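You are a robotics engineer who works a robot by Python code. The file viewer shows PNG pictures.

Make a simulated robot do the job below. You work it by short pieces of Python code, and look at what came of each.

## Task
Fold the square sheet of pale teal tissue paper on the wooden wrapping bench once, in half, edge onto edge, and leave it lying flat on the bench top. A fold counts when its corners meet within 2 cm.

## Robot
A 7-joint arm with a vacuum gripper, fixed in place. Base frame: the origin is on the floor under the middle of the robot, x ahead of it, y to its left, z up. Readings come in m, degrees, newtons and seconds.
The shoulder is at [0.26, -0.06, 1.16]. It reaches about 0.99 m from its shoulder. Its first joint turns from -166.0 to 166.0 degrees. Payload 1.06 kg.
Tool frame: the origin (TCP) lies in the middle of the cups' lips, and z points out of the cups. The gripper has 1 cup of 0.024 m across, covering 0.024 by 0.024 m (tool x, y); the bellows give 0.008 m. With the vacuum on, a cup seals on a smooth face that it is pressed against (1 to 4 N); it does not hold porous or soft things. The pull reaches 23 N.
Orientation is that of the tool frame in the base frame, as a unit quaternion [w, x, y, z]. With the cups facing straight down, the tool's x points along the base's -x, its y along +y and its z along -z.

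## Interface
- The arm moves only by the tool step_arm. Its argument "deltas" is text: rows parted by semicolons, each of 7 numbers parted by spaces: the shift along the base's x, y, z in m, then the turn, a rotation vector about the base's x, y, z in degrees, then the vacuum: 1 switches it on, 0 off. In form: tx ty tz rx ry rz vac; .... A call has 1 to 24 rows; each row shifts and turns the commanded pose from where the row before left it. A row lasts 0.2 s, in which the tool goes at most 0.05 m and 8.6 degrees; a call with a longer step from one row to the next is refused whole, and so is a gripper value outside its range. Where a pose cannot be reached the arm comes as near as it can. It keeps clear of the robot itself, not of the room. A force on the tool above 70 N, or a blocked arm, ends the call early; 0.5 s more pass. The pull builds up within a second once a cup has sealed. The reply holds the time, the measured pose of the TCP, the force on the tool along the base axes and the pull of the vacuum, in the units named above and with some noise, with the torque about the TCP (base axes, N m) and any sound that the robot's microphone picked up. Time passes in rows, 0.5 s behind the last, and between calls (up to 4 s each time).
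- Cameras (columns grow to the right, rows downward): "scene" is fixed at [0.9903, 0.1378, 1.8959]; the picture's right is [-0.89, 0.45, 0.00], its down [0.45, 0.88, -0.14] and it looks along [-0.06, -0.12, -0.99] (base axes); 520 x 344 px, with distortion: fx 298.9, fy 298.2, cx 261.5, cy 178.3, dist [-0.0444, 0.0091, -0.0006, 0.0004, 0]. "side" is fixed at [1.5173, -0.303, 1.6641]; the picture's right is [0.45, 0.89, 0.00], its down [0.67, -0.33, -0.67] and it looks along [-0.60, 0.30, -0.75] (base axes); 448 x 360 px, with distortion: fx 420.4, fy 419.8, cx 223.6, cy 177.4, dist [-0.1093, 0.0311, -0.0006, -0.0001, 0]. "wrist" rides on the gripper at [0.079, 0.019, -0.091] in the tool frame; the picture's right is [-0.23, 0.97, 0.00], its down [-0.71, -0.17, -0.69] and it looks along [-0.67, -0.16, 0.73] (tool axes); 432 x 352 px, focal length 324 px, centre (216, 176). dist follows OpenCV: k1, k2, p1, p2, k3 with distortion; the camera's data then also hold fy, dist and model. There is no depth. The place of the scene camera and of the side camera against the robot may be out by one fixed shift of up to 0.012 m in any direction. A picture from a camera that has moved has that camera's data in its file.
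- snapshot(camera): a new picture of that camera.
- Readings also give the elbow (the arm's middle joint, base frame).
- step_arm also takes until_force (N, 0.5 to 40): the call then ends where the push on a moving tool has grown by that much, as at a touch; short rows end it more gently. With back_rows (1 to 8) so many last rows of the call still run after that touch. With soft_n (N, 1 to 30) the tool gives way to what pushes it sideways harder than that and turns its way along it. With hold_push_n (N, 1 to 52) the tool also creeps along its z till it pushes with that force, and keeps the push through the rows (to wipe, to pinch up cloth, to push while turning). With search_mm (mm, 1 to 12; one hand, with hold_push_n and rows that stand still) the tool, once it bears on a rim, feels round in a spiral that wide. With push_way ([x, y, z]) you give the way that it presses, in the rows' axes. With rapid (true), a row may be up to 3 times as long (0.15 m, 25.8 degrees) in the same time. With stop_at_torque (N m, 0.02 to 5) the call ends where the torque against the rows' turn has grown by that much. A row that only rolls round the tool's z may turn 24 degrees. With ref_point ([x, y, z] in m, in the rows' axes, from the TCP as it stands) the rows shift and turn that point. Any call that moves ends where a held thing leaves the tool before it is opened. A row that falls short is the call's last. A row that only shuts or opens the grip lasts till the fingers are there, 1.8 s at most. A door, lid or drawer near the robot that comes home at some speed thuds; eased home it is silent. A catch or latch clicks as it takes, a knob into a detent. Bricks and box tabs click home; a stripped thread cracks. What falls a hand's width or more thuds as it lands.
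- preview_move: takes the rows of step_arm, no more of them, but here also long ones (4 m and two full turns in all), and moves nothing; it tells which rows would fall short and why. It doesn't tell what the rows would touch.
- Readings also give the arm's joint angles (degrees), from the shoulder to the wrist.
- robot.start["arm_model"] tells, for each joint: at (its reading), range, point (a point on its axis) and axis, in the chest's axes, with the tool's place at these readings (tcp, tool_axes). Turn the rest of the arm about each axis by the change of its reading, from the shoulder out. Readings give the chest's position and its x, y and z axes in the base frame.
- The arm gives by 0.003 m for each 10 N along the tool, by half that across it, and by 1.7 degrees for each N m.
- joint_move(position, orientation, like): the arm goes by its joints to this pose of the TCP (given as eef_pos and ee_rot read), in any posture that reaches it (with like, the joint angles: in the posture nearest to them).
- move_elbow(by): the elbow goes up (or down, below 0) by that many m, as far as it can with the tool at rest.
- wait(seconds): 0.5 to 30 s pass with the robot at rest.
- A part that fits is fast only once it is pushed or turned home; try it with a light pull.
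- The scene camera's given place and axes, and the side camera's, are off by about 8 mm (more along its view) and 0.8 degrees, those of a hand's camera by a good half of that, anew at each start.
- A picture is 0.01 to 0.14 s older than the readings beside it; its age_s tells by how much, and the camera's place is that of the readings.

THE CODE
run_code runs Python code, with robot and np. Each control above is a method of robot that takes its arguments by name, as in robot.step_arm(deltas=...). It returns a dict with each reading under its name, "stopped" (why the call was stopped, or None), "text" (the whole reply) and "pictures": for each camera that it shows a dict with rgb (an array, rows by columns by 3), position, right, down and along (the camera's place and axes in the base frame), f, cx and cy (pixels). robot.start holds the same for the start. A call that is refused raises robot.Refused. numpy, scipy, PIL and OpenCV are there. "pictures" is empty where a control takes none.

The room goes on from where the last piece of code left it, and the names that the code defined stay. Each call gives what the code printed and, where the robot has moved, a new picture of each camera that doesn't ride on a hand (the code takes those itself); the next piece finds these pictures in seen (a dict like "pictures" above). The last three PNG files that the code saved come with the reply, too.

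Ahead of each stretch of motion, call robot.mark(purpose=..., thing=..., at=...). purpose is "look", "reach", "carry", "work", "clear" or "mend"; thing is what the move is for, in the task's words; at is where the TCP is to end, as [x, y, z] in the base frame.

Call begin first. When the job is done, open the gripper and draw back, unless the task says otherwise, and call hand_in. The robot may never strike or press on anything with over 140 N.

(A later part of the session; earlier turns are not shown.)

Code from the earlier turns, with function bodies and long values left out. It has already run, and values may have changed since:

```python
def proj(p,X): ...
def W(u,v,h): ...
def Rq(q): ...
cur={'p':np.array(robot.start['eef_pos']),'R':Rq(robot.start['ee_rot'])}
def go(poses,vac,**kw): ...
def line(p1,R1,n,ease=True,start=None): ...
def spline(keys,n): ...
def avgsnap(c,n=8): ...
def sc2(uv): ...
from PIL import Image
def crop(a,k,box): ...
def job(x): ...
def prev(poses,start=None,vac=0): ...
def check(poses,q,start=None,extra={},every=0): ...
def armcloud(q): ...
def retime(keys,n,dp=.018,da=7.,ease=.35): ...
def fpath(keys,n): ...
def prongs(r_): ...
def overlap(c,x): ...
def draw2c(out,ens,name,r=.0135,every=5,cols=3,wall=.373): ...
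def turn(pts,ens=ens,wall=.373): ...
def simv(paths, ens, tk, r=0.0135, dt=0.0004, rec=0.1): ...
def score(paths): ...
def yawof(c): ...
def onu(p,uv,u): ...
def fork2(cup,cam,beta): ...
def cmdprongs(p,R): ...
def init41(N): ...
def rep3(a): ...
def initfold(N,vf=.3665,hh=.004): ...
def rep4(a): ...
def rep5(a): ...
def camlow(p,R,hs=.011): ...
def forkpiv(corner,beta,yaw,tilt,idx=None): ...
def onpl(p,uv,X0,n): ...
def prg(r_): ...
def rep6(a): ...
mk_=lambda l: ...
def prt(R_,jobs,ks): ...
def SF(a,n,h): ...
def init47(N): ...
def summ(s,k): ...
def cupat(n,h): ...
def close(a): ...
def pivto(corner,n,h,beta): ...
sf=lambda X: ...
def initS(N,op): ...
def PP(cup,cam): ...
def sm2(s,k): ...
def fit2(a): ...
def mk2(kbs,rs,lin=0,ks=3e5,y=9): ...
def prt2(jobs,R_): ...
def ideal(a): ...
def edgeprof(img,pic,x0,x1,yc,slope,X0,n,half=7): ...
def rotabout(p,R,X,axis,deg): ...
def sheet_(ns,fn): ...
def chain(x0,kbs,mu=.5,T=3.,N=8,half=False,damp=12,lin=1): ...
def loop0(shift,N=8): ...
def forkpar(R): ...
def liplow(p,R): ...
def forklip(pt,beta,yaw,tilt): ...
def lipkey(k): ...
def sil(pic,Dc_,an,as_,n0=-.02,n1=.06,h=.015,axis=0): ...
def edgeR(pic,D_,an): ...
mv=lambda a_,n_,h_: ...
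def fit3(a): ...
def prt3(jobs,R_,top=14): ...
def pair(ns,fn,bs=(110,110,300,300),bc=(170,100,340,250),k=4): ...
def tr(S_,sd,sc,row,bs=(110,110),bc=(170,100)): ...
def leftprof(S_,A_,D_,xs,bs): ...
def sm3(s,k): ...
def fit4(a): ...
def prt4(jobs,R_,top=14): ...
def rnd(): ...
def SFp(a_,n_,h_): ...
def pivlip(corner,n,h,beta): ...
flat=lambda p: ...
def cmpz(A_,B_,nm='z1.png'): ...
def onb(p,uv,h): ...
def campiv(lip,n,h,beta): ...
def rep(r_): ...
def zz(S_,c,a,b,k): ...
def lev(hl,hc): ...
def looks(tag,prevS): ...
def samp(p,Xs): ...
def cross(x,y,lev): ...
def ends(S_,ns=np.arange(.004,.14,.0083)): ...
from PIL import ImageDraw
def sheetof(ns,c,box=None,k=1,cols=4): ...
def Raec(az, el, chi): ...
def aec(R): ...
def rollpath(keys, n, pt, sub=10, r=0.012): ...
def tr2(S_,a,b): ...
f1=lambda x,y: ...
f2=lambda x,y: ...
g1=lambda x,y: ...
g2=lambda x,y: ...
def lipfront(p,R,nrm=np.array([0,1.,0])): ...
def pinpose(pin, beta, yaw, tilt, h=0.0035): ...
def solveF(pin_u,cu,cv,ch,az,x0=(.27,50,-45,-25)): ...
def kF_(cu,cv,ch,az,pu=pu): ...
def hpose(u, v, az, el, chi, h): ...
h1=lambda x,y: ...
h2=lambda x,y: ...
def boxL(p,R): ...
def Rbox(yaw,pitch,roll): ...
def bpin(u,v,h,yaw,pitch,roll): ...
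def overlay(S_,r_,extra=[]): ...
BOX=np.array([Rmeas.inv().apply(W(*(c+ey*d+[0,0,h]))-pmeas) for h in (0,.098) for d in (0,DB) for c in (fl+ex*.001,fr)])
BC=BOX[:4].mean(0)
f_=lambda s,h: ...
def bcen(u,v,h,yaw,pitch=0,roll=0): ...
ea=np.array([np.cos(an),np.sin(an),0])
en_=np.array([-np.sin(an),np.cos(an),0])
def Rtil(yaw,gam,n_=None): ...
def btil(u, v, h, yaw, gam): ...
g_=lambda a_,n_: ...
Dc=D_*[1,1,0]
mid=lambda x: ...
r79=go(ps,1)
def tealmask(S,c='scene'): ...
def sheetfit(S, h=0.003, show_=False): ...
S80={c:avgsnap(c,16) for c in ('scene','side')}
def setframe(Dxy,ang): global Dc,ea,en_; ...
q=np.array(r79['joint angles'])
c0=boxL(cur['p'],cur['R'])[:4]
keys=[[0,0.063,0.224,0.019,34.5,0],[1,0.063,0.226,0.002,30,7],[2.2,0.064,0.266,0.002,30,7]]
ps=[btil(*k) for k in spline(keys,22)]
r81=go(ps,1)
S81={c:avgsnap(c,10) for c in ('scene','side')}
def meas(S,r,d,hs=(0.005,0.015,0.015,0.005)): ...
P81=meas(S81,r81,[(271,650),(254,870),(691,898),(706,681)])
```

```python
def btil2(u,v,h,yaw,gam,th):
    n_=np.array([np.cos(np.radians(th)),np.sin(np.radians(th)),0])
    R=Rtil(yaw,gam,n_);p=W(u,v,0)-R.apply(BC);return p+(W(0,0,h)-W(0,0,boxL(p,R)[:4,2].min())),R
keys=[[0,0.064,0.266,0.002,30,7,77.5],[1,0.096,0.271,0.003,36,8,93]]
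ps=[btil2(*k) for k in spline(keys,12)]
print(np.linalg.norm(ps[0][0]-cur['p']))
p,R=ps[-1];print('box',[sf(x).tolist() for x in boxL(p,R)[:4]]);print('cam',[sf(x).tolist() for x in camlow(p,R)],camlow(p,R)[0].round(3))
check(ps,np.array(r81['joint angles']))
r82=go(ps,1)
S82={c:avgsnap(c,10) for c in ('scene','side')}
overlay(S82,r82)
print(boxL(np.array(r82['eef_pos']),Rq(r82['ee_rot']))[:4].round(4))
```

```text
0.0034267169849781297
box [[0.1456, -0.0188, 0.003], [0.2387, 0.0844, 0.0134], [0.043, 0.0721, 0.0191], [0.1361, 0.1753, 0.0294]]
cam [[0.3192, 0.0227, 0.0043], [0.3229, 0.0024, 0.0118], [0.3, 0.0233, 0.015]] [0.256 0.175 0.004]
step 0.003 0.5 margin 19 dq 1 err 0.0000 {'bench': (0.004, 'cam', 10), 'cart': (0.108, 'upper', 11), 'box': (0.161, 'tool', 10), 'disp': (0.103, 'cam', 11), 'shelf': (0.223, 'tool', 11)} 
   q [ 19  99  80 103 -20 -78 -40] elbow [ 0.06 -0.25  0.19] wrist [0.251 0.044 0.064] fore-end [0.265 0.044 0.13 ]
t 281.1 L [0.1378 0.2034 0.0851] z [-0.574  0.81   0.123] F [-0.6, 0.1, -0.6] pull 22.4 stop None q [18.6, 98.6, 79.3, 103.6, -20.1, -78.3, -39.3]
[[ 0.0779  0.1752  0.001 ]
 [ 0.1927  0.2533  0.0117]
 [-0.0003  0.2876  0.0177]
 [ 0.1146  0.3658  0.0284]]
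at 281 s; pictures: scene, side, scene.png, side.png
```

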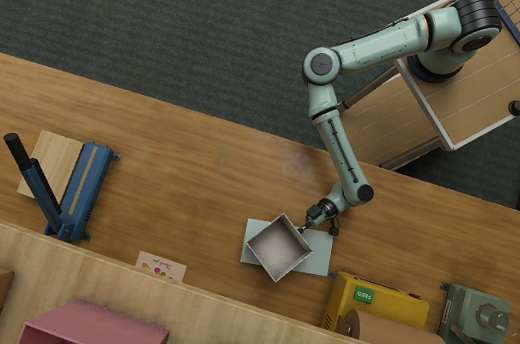

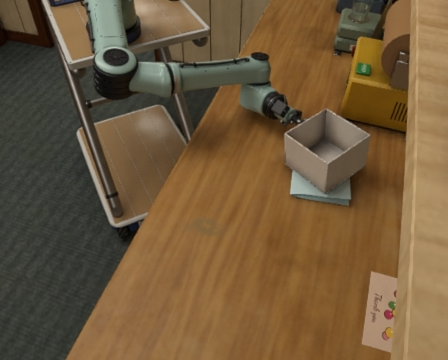

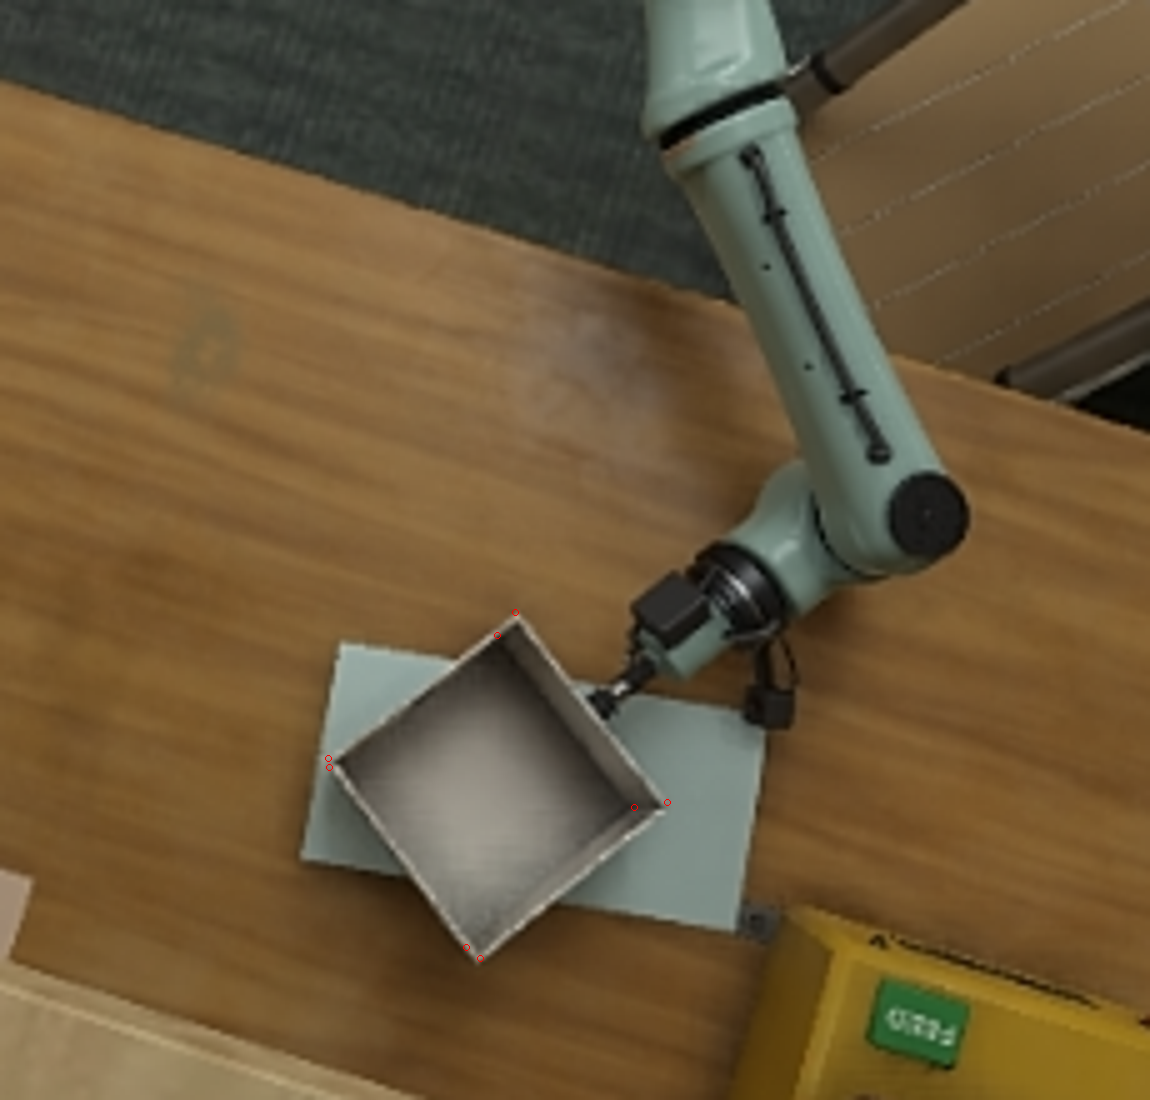

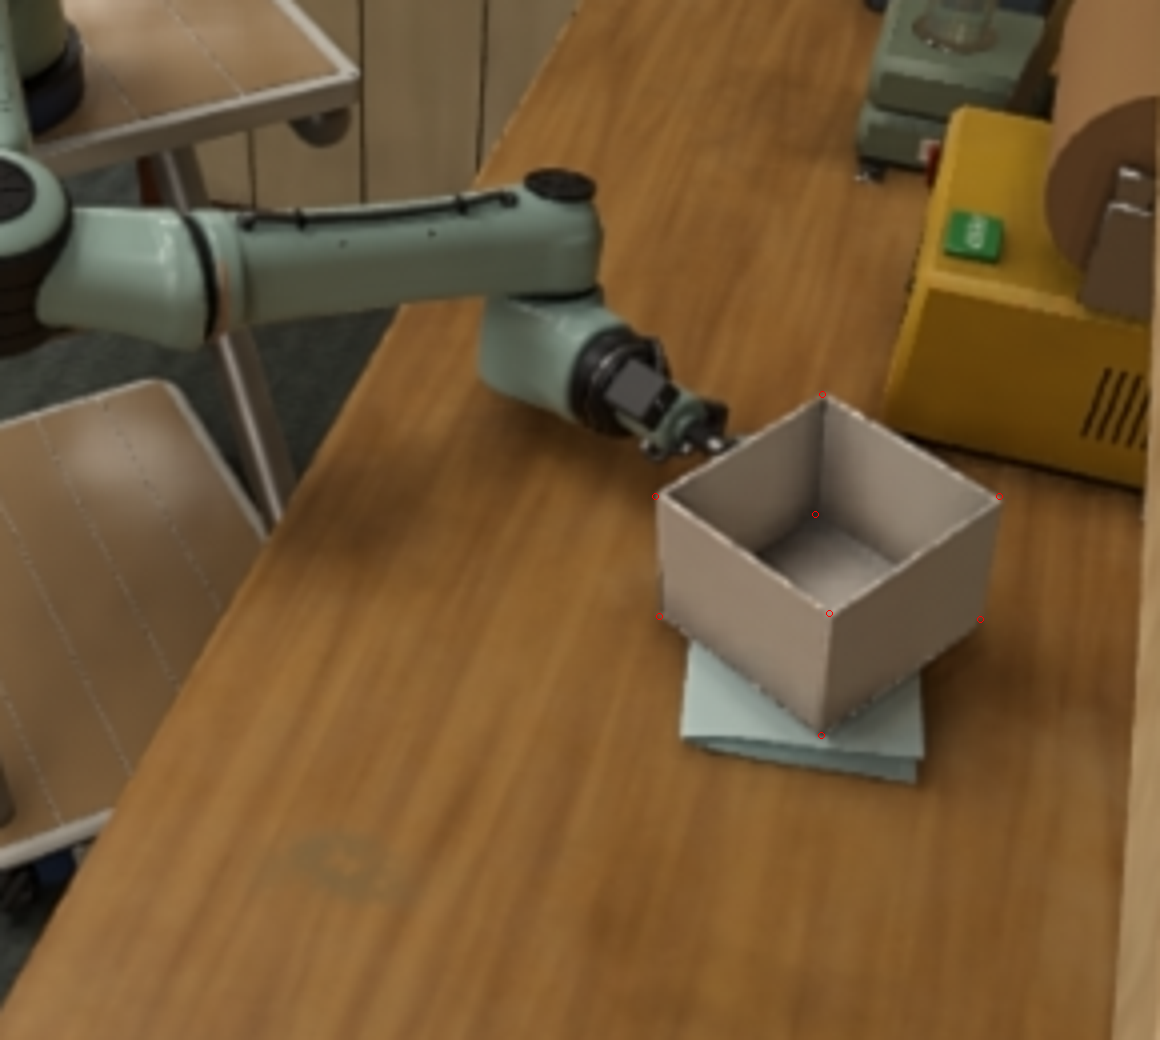

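```python
P82=meas(S82,r82,[(341,643),(303,858),(735,931),(771,716)])
keys=[[0,0.096,0.271,0.003,36,8,93],[1,0.070,0.280,0.003,36,8,93],[2,0.056,0.305,0.003,36,8,93]]
ps=[btil2(*k) for k in spline(keys,18)]
check(ps,np.array(r82['joint angles']))
r83=go(ps,1)
S83={c:avgsnap(c,10) for c in ('scene','side')}
overlay(S83,r83)
print(boxL(np.array(r83['eef_pos']),Rq(r83['ee_rot']))[:4].round(4))
```

```text
fl [-0.0177  0.2109  0.005 ]
A [0.0014 0.3471 0.015 ]
B [0.2752 0.3083 0.015 ]
fr [0.262 0.172 0.005]
angle -8.0 centre [0.1302 0.2596 0.01  ]
box centre [0.0962 0.2705 0.0147] in sheet [0.1048 0.0761 0.0147] corners [[0.0999, -0.0209, 0.001], [0.2027, 0.0725, 0.0117], [0.0069, 0.0796, 0.0177], [0.1097, 0.173, 0.0284]]
cam [[0.2767, 0.0032, 0.0022], [0.2784, -0.0174, 0.0096], [0.2577, 0.0056, 0.0129]]
step 0.004 0.0 margin 19 dq 1 err 0.0000 {'bench': (0.004, 'cam', 0), 'cart': (0.109, 'upper', 0), 'box': (0.127, 'tool', 17), 'disp': (0.091, 'cam', 17), 'shelf': (0.205, 'tool', 17)} 
   q [ 17  98  80  94 -20 -70 -37] elbow [ 0.06 -0.24  0.19] wrist [0.211 0.078 0.064] fore-end [0.227 0.08  0.13 ]
t 285.0 L [0.0986 0.2387 0.087 ] z [-0.574  0.81   0.123] F [0.0, 0.4, -1.0] pull 22.7 stop None q [17.0, 98.1, 80.1, 94.1, -19.8, -70.7, -37.0]
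[[ 0.0386  0.2104  0.0029]
 [ 0.1535  0.2886  0.0136]
 [-0.0395  0.3229  0.0196]
 [ 0.0753  0.4011  0.0303]]
at 285 s; pictures: scene, side, scene.png, side.png
```

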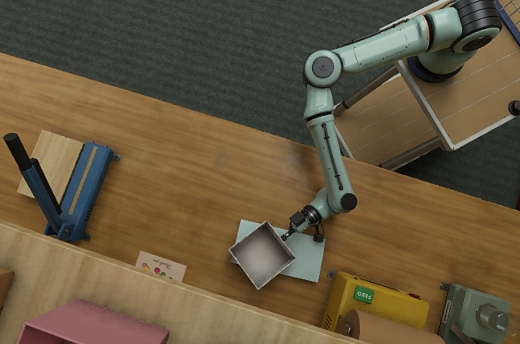

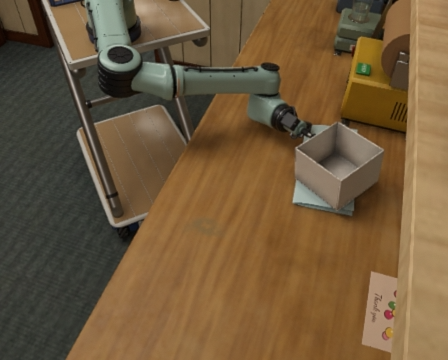

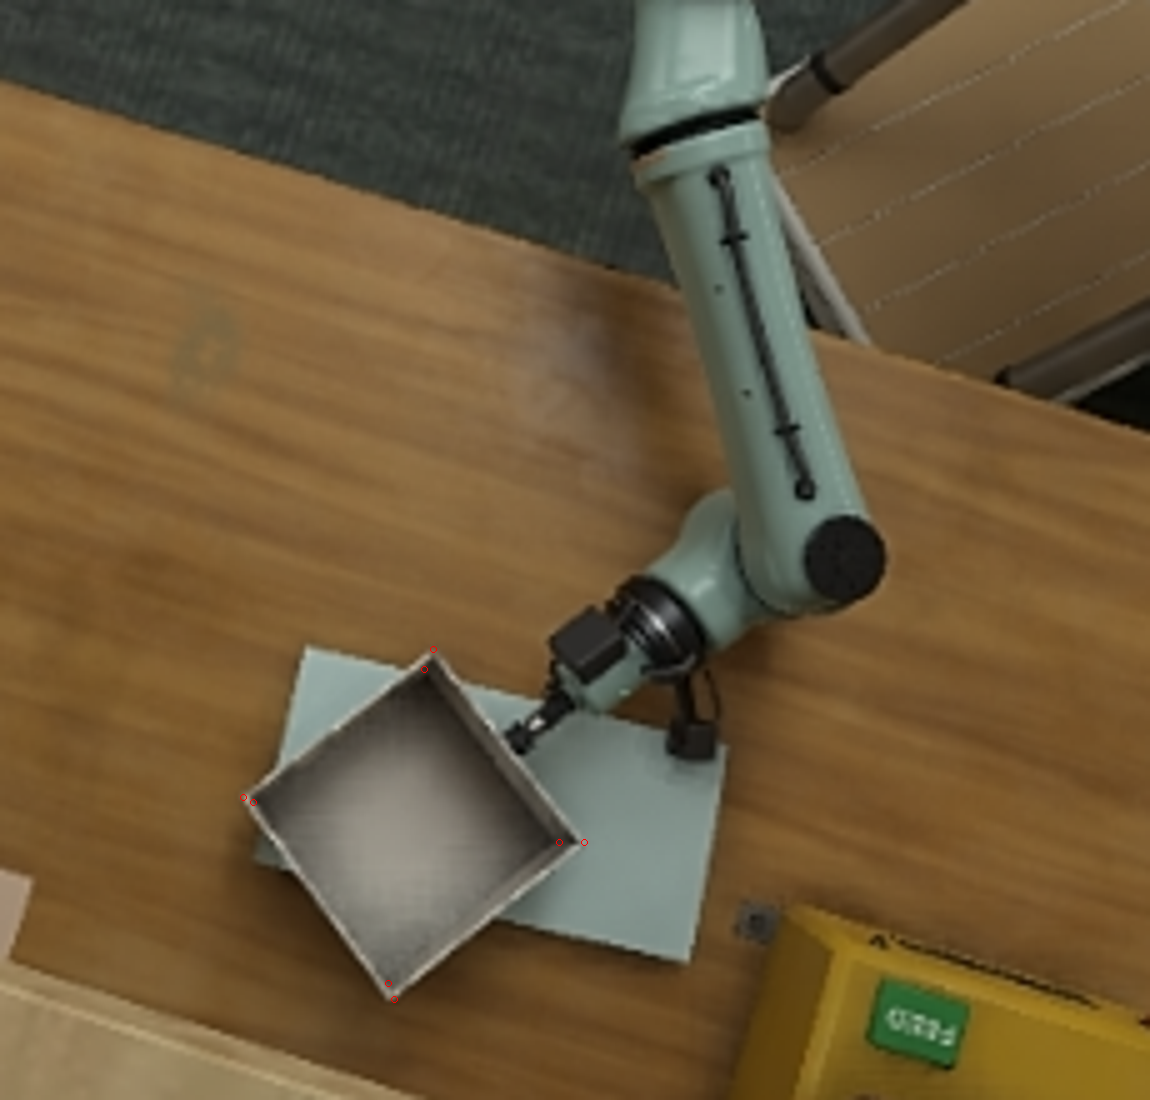

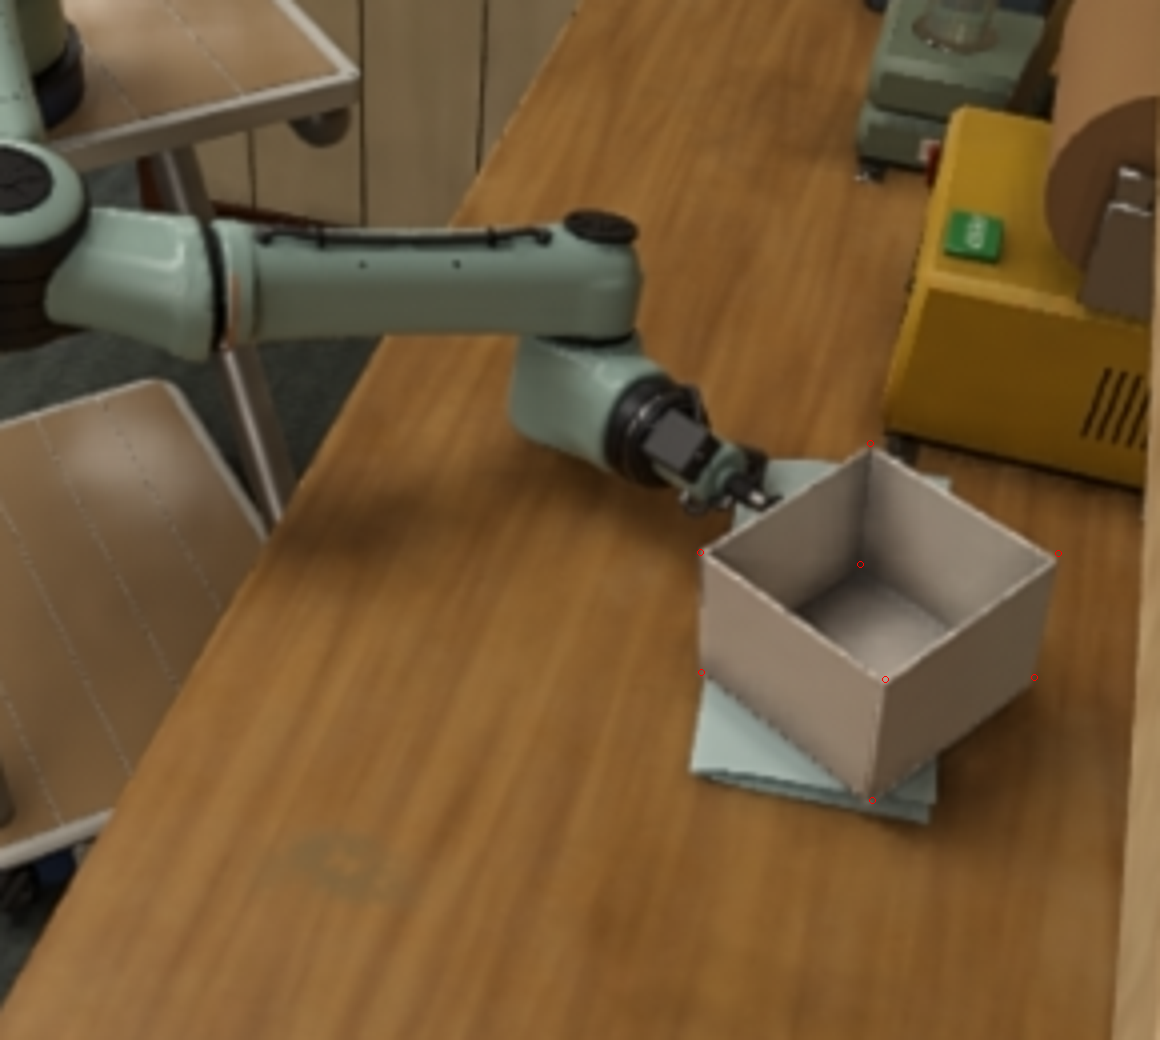

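```python
P83=meas(S83,r83,[(306,646),(254,862),(689,963),(727,746)])
Image.fromarray(zz(S83,'side',(660,660),(980,880),14)).save('z1.png')
Image.fromarray(zz(S83,'scene',(240,600),(760,1000),10)).save('z2.png')
# axes of the bench frame in the base frame
print('u',(W(1,0,0)-W(0,0,0)).round(3),'v',(W(0,1,0)-W(0,0,0)).round(3),'h',(W(0,0,1)-W(0,0,0)).round(4))
P80=[np.array(x) for x in [(-0.0681,0.2049,0),(-0.0366,0.3406,0),(0.2349,0.2769,0),(0.2046,0.1444,0)]]
cs=[np.mean(P,0) for P in (P80,P81,P82,P83)]
bs=[boxL(np.array(r['eef_pos']),Rq(r['ee_rot']))[:4].mean(0) for r in (r79,r81,r82,r83)]
for i in range(3): print('box',(bs[i+1]-bs[i])[:2].round(4),'sheet',(cs[i+1]-cs[i])[:2].round(4))
```

```text
fl [-0.0388  0.2197  0.005 ]
A [-0.0274  0.359   0.015 ]
B [0.253  0.3358 0.015 ]
fr [0.2401 0.1989 0.005 ]
angle -4.5 centre [0.1067 0.2784 0.01  ]
box centre [0.057  0.3058 0.0166] in sheet [0.0882 0.0934 0.0166] corners [[0.0774, -0.003, 0.0029], [0.1858, 0.0839, 0.0136], [-0.0093, 0.103, 0.0196], [0.0991, 0.1899, 0.0303]]
cam [[0.2554, 0.0102, 0.0041], [0.2557, -0.0105, 0.0115], [0.2365, 0.0137, 0.0148]]
u [-0.706  0.708  0.   ] v [0.708 0.706 0.   ] h [0. 0. 1.]
box [0.0006 0.0426] sheet [0.0095 0.0215]
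box [0.0316 0.0034] sheet [ 0.037  -0.0036]
box [-0.0393  0.0353] sheet [-0.0235  0.0188]
at 285 s; pictures: z1.png, z2.png
```

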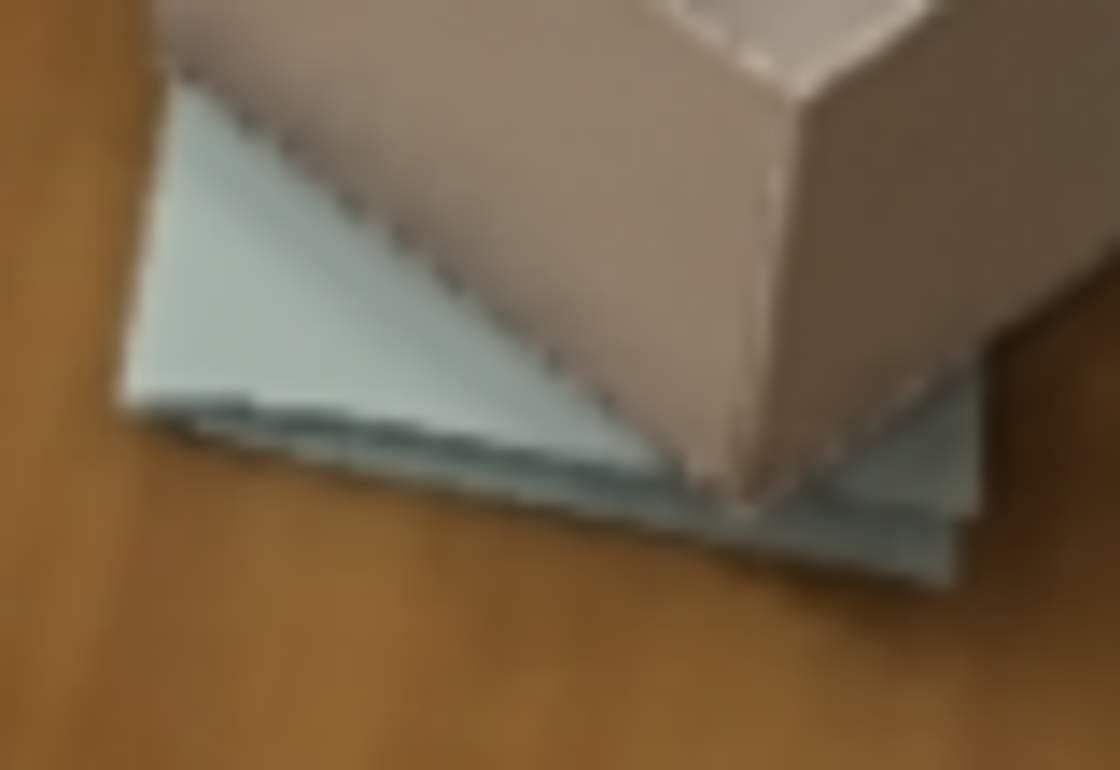

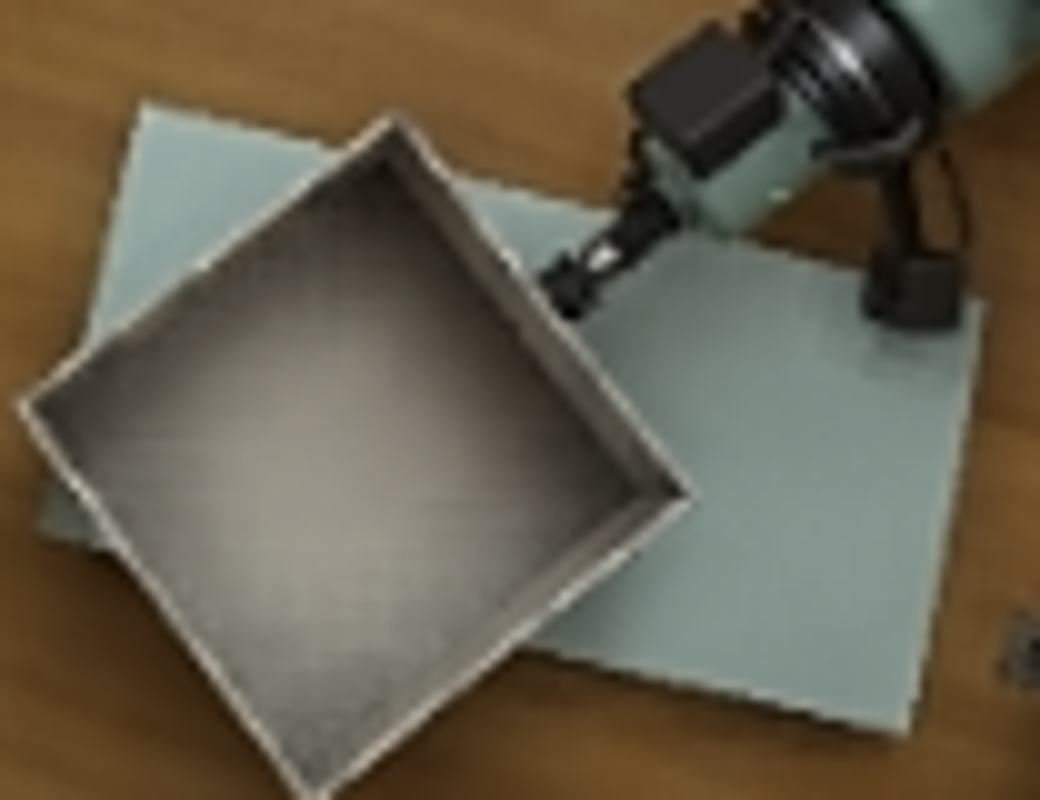

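```python
keys=[[0,0.056,0.305,0.003,36,8,93],[1,0.057,0.304,0.012,36,10,92],[4,0.085,0.250,0.004,36,10,92]]
ps=[btil2(*k) for k in spline(keys,8)]
p,R=ps[-1];print('box',[sf(x).tolist() for x in boxL(p,R)[:4]]);print('cam',[sf(x).tolist() for x in camlow(p,R)],camlow(p,R)[0].round(3))
qq=check(ps,np.array(r83['joint angles']))
for n,(P,r_) in armcloud(qq).items(): print(n,round(float(P[:,2].min()-r_),4))
robot.mark(purpose='mend',thing='white box back over the fold of the tissue paper',at=[float(x) for x in ps[-1][0]])
r84=go(ps,1)
S84={c:avgsnap(c,10) for c in ('scene','side')}
overlay(S84,r84)
print(boxL(np.array(r84['eef_pos']),Rq(r84['ee_rot']))[:4].round(4))
```

```text
box [[0.1096, -0.056, 0.004], [0.2181, 0.0305, 0.0172], [0.023, 0.0496, 0.0239], [0.1315, 0.1361, 0.0372]]
cam [[0.2876, -0.043, 0.0055], [0.288, -0.0639, 0.0123], [0.2687, -0.0397, 0.0163]] [0.245 0.154 0.005]
step 0.017 1.3 margin 19 dq 3 err 0.0000 {'bench': (0.005, 'cam', 7), 'cart': (0.109, 'upper', 6), 'box': (0.129, 'tool', 0), 'disp': (0.091, 'cam', 0), 'shelf': (0.198, 'tool', 1)} 
   q [ 22  99  78 107 -22 -79 -38] elbow [ 0.04 -0.27  0.19] wrist [0.24  0.021 0.06 ] fore-end [0.256 0.02  0.126]
wrist 0.0164
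fend 0.0899
fore 0.0861
elbow 0.0837
upper 0.1243
tool 0.0285
cam 0.0053
stalk 0.0327
ej 0.0843
t 287.0 L [0.1297 0.1814 0.0896] z [-0.575  0.804  0.152] F [0.0, 0.0, -0.8] pull 23.1 stop None q [22.1, 99.3, 78.7, 107.3, -22.9, -79.1, -38.3]
[[ 0.0698  0.1562  0.0045]
 [ 0.1845  0.2341  0.0181]
 [-0.0085  0.2679  0.0253]
 [ 0.1062  0.3458  0.0389]]
at 287 s; pictures: scene, side, scene.png, side.png
```

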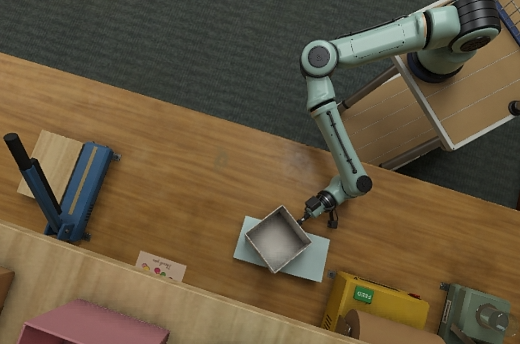

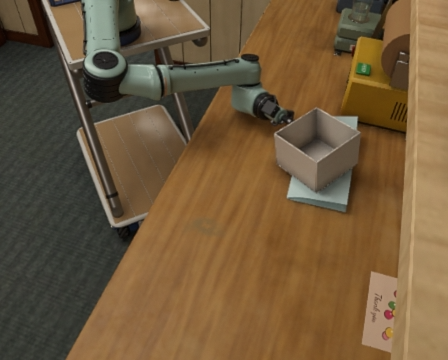

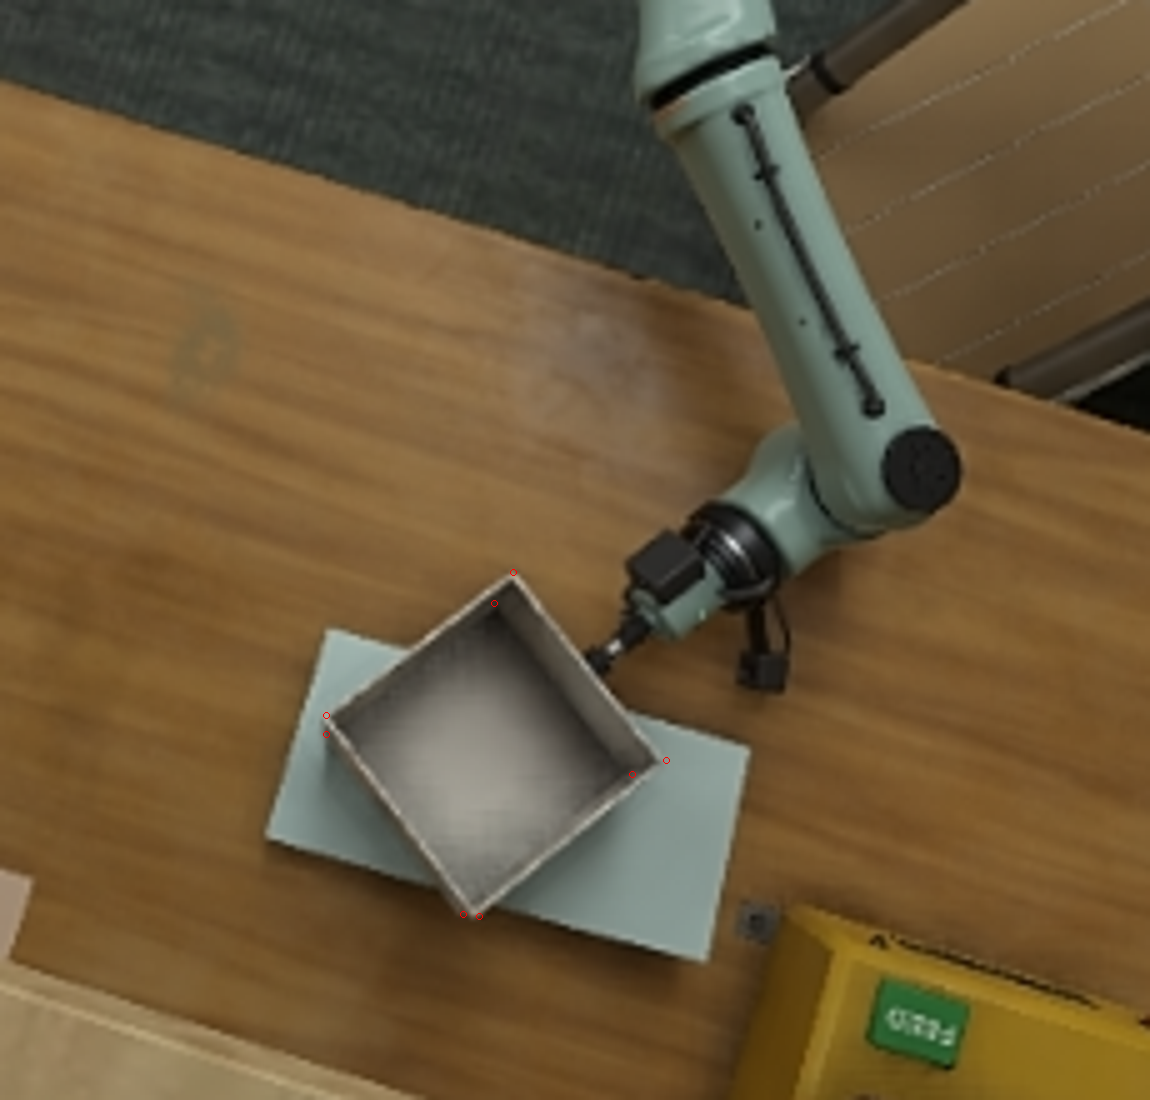

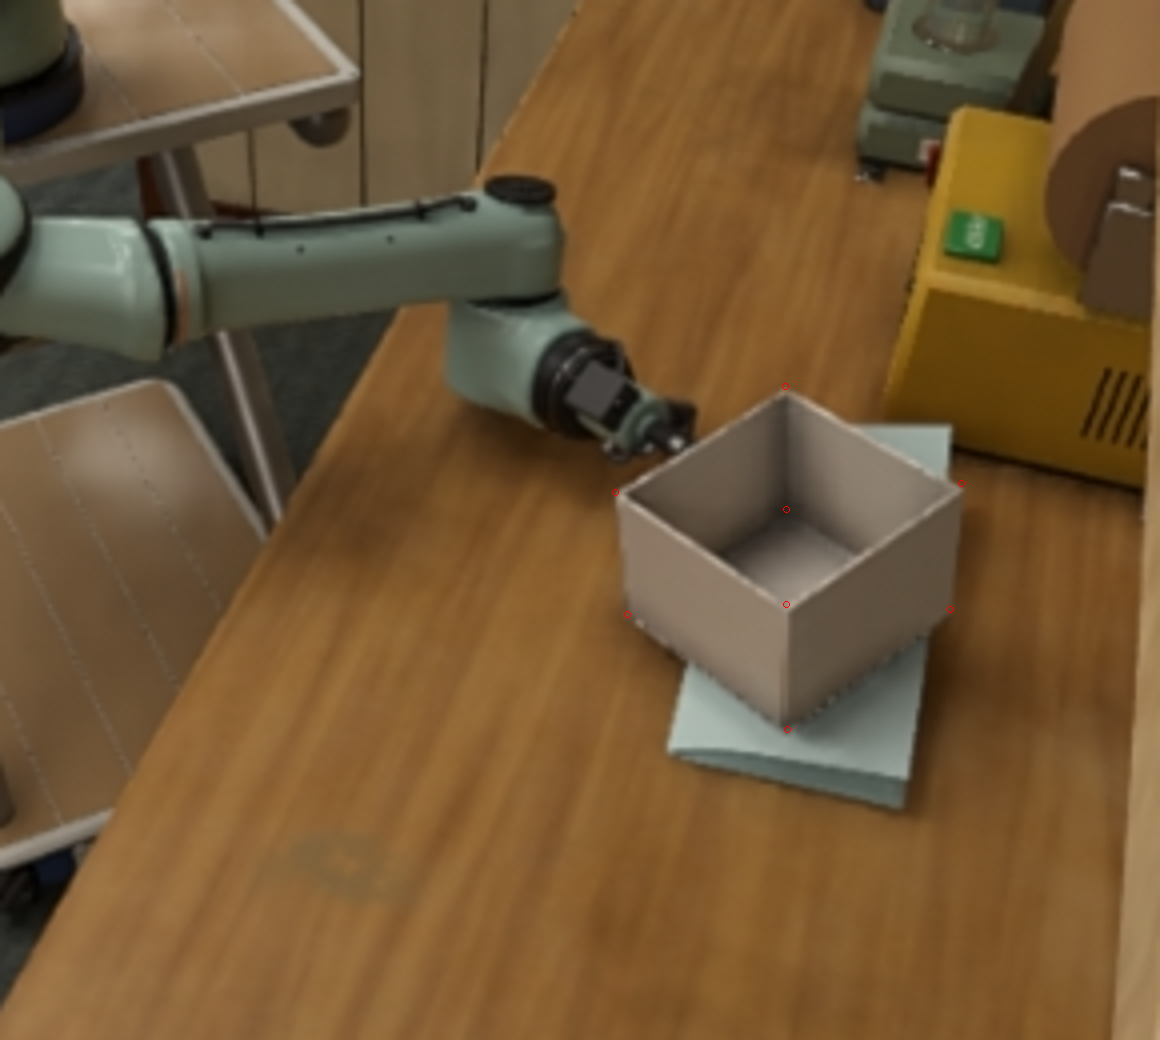

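```python
P84=meas(S84,r84,[(328,630),(265,836),(706,961),(750,748)],hs=(0.008,0.025,0.035,0.008))
k0=np.array([0.085,0.250,0.004,36,10,92]);k1=np.array([0.068,0.315,0.0035,35,10,92])
def ease(k0,k1,n):
    s=np.arange(1,n+1)/n;s=0.5*s+0.5*(3*s*s-2*s**3);return [k0+(k1-k0)*x for x in s]
ps=[btil2(*k) for k in ease(k0,k1,6)]
qq=check(ps,np.array(r84['joint angles']))
robot.mark(purpose='carry',thing='white box back to its place, with the folded tissue paper under it',at=[float(x) for x in btil2(0.07,0.40,0.003,30,8,88)[0]])
r85=go(ps,1)
S85={c:avgsnap(c,10) for c in ('scene','side')}
overlay(S85,r85)
print(boxL(np.array(r85['eef_pos']),Rq(r85['ee_rot']))[:4].round(4))
```

```text
fl [-0.0282  0.2054  0.008 ]
A [-0.0253  0.3399  0.025 ]
B [0.258  0.3286 0.035 ]
fr [0.254  0.1957 0.008 ]
angle -2.1 centre [0.1146 0.2674 0.019 ]
box centre [0.088  0.251  0.0217] in sheet [0.114  0.0526 0.0217] corners [[0.0993, -0.0428, 0.0045], [0.2111, 0.0393, 0.0181], [0.0169, 0.0659, 0.0253], [0.1286, 0.148, 0.0389]]
cam [[0.2776, -0.0368, 0.0057], [0.2772, -0.0577, 0.0124], [0.2589, -0.0329, 0.0166]]
step 0.014 0.2 margin 19 dq 3 err 0.0000 {'bench': (0.004, 'cam', 4), 'cart': (0.108, 'upper', 0), 'box': (0.12, 'tool', 5), 'disp': (0.079, 'cam', 5), 'shelf': (0.201, 'tool', 5)} 
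   q [ 16  99  81  94 -22 -70 -36] elbow [ 0.07 -0.24  0.19] wrist [0.219 0.084 0.059] fore-end [0.237 0.084 0.125]
t 288.9 L [0.1108 0.2452 0.0897] z [-0.559  0.814  0.157] F [-0.6, -0.1, 0.5] pull 22.6 stop None q [15.8, 99.4, 80.9, 93.6, -22.8, -70.8, -36.0]
[[ 0.0499  0.2211  0.005 ]
 [ 0.166   0.297   0.0179]
 [-0.0263  0.3342  0.0265]
 [ 0.0899  0.41    0.0393]]
at 289 s; pictures: scene, side, scene.png, side.png
```

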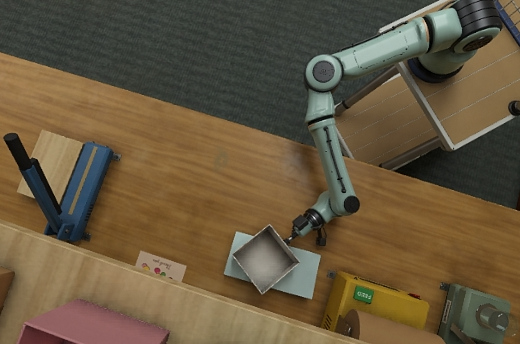

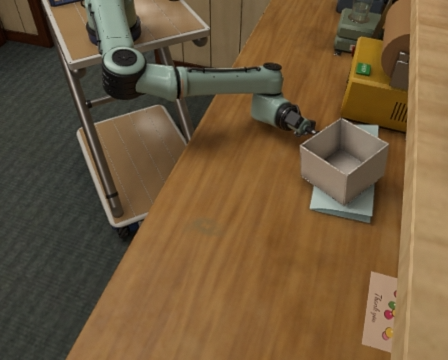

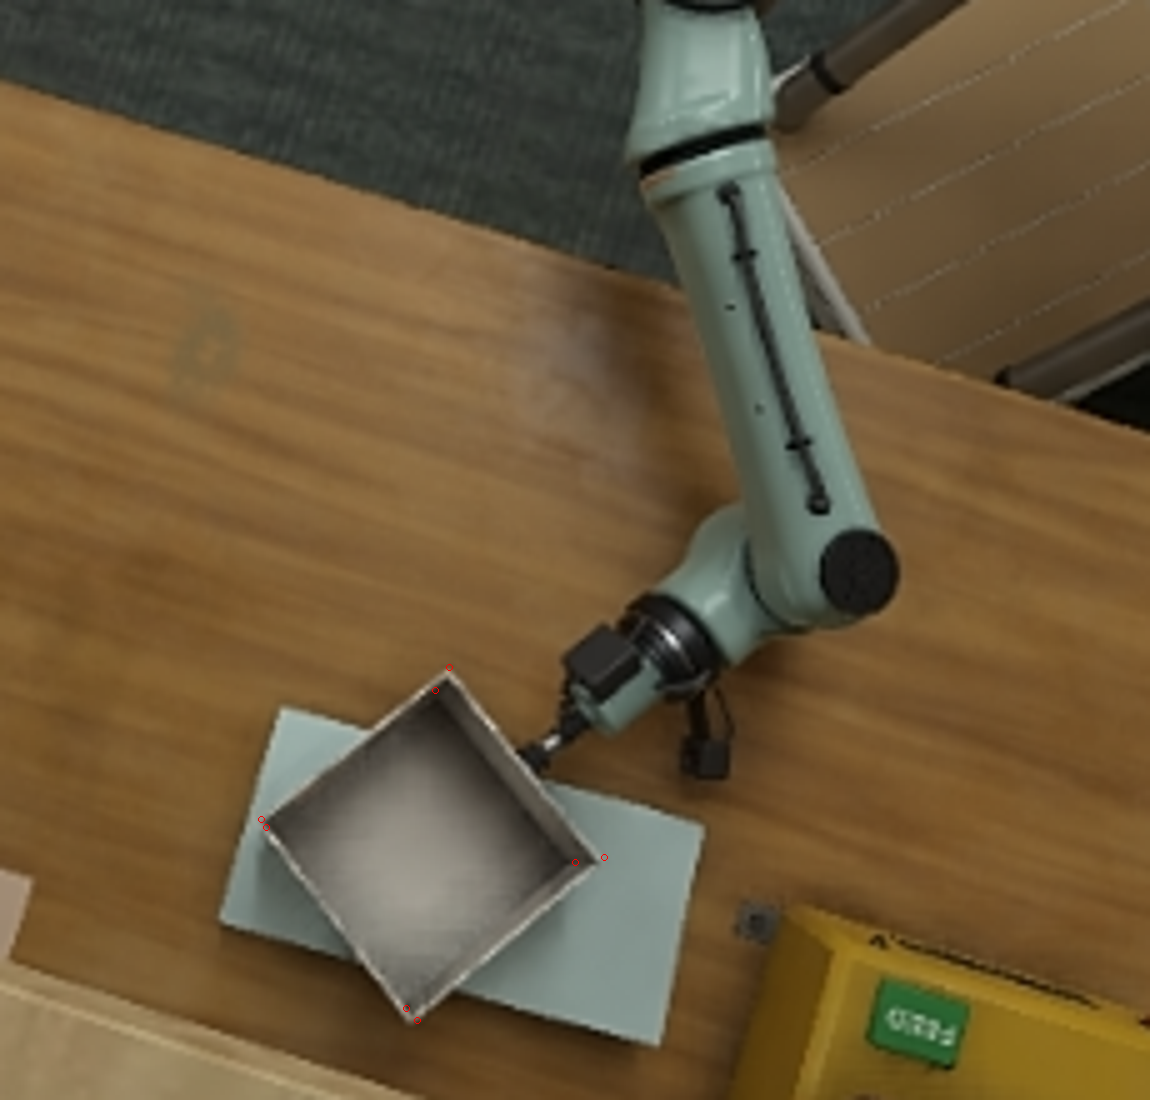

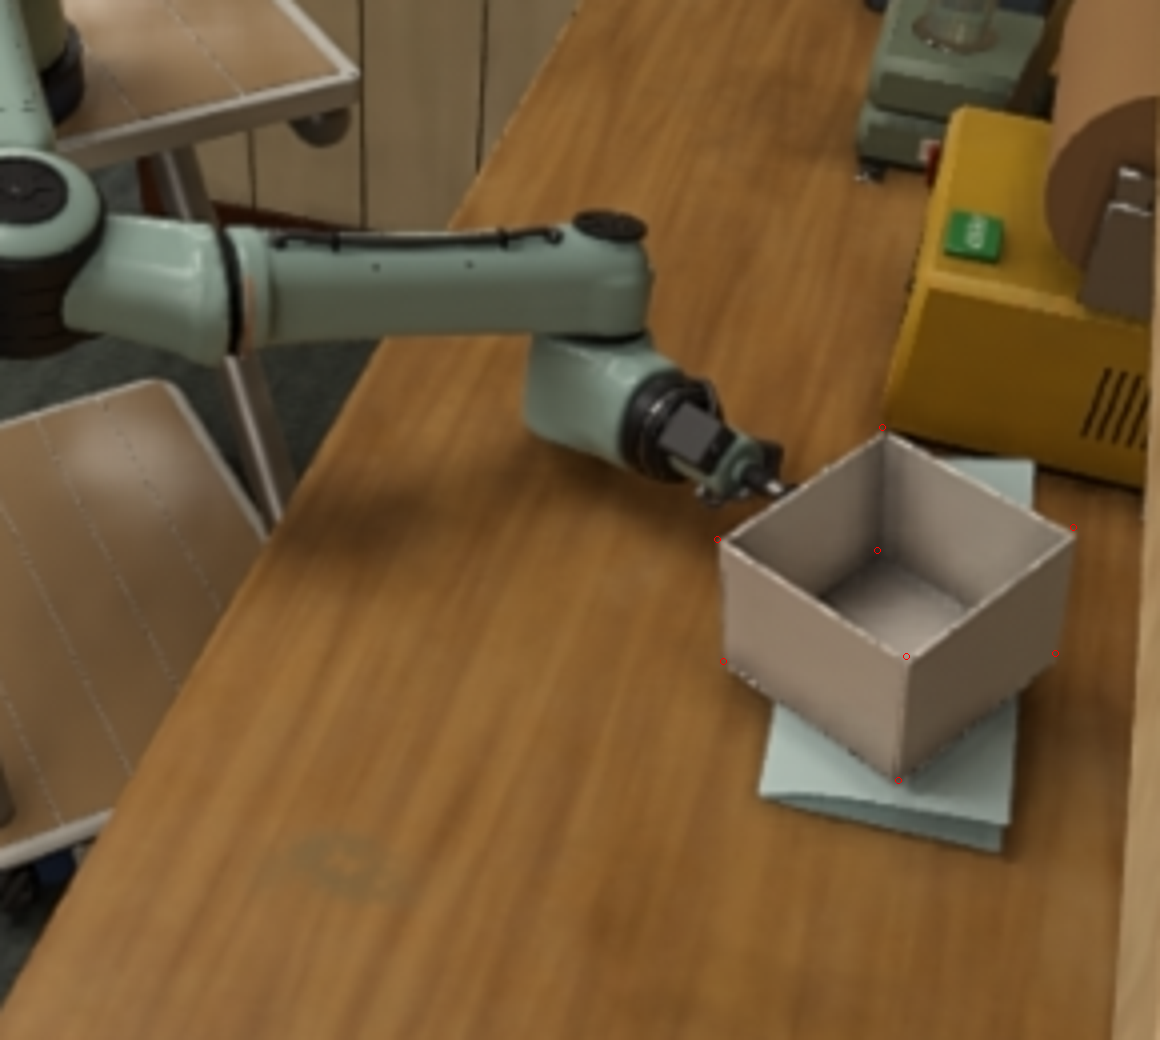

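```python
P85=meas(S85,r85,[(281,707),(219,921),(658,1046),(705,828)],hs=(0.006,0.025,0.03,0.006))
k0=np.array([0.068,0.315,0.0035,35,10,92]);k1=np.array([0.038,0.422,0.003,35,10,92])
ps=[btil2(*k) for k in ease(k0,k1,8)]
qq=check(ps,np.array(r85['joint angles']))
print(boxL(*ps[-1]).round(3).tolist(),camlow(*ps[-1])[0].round(3))
print(prev(ps,vac=1)['text'])
```

```text
fl [-0.042   0.2618  0.006 ]
A [-0.0364  0.3984  0.025 ]
B [0.2455 0.3873 0.03  ]
fr [0.241  0.2531 0.006 ]
angle -2.0 centre [0.102  0.3251 0.0168]
box centre [0.0699 0.3156 0.0222] in sheet [0.1082 0.0593 0.0222] corners [[0.0915, -0.0358, 0.005], [0.205, 0.0441, 0.0179], [0.0114, 0.0745, 0.0265], [0.1249, 0.1544, 0.0393]]
cam [[0.27, -0.0332, 0.0049], [0.2692, -0.0542, 0.0116], [0.2514, -0.029, 0.0159]]
step 0.017 0.0 margin 18 dq 5 err 0.0000 {'bench': (0.004, 'cam', 0), 'cart': (0.107, 'upper', 7), 'box': (0.013, 'tool', 7), 'disp': (0.066, 'cam', 2), 'shelf': (0.157, 'fend', 7)} 
   q [  2 100  85  64 -24 -55 -31] elbow [ 0.13 -0.16  0.18] wrist [0.189 0.191 0.059] fore-end [0.211 0.194 0.123]
[[0.018, 0.327, 0.003], [0.134, 0.403, 0.016], [-0.058, 0.441, 0.023], [0.058, 0.517, 0.036], [0.018, 0.311, 0.1], [0.134, 0.386, 0.112], [-0.058, 0.424, 0.12], [0.058, 0.5, 0.133]] [0.196 0.323 0.004]
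every row is in reach
at 289 s; pictures: scene, side
```

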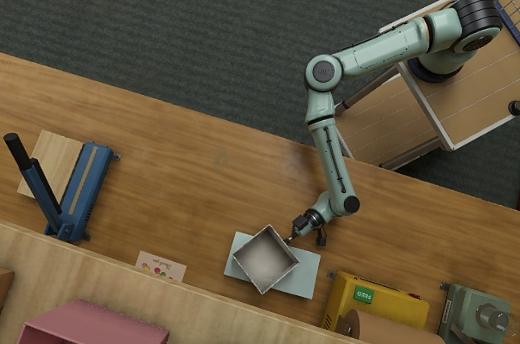

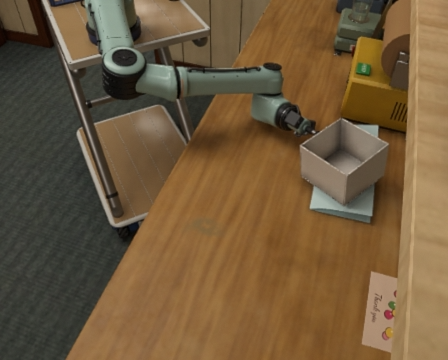

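```python
r86=go(ps,1)
S86={c:avgsnap(c,10) for c in ('scene','side')}
def overlay2(S_,r_):
    b=np.array(r_['eef_pos'])+Rq(r_['ee_rot']).apply(BOX)
    for c,k,bx in (('scene',7,(190,180,350,330)),('side',7,(280,90,440,250))):
        im=crop(S_[c]['rgb'],k,bx);d=ImageDraw.Draw(im);uv=(proj(S_[c],b)-bx[:2]+.5)*k
        for x,y in uv: d.ellipse((x-3,y-3,x+3,y+3),outline=(255,0,0))
        im.save(c+'.png')
overlay(S86,r86)
w=robot.snapshot(camera='wrist')['pictures']['wrist']
Image.fromarray(np.asarray(w['rgb']).astype('uint8')).resize((864,704)).save('wrist.png')
print(boxL(np.array(r86['eef_pos']),Rq(r86['ee_rot']))[:4].round(4))
```

```text
t 290.9 L [0.0801 0.3514 0.0875] z [-0.559  0.814  0.157] F [0.0, -0.1, -0.5] pull 23.3 stop None q [1.6, 99.8, 84.4, 64.4, -23.9, -56.2, -30.7]
[[ 0.0191  0.3273  0.0028]
 [ 0.1353  0.4032  0.0157]
 [-0.057   0.4404  0.0243]
 [ 0.0591  0.5162  0.0371]]
at 291 s; pictures: scene, side, scene.png, side.png, wrist.png
```

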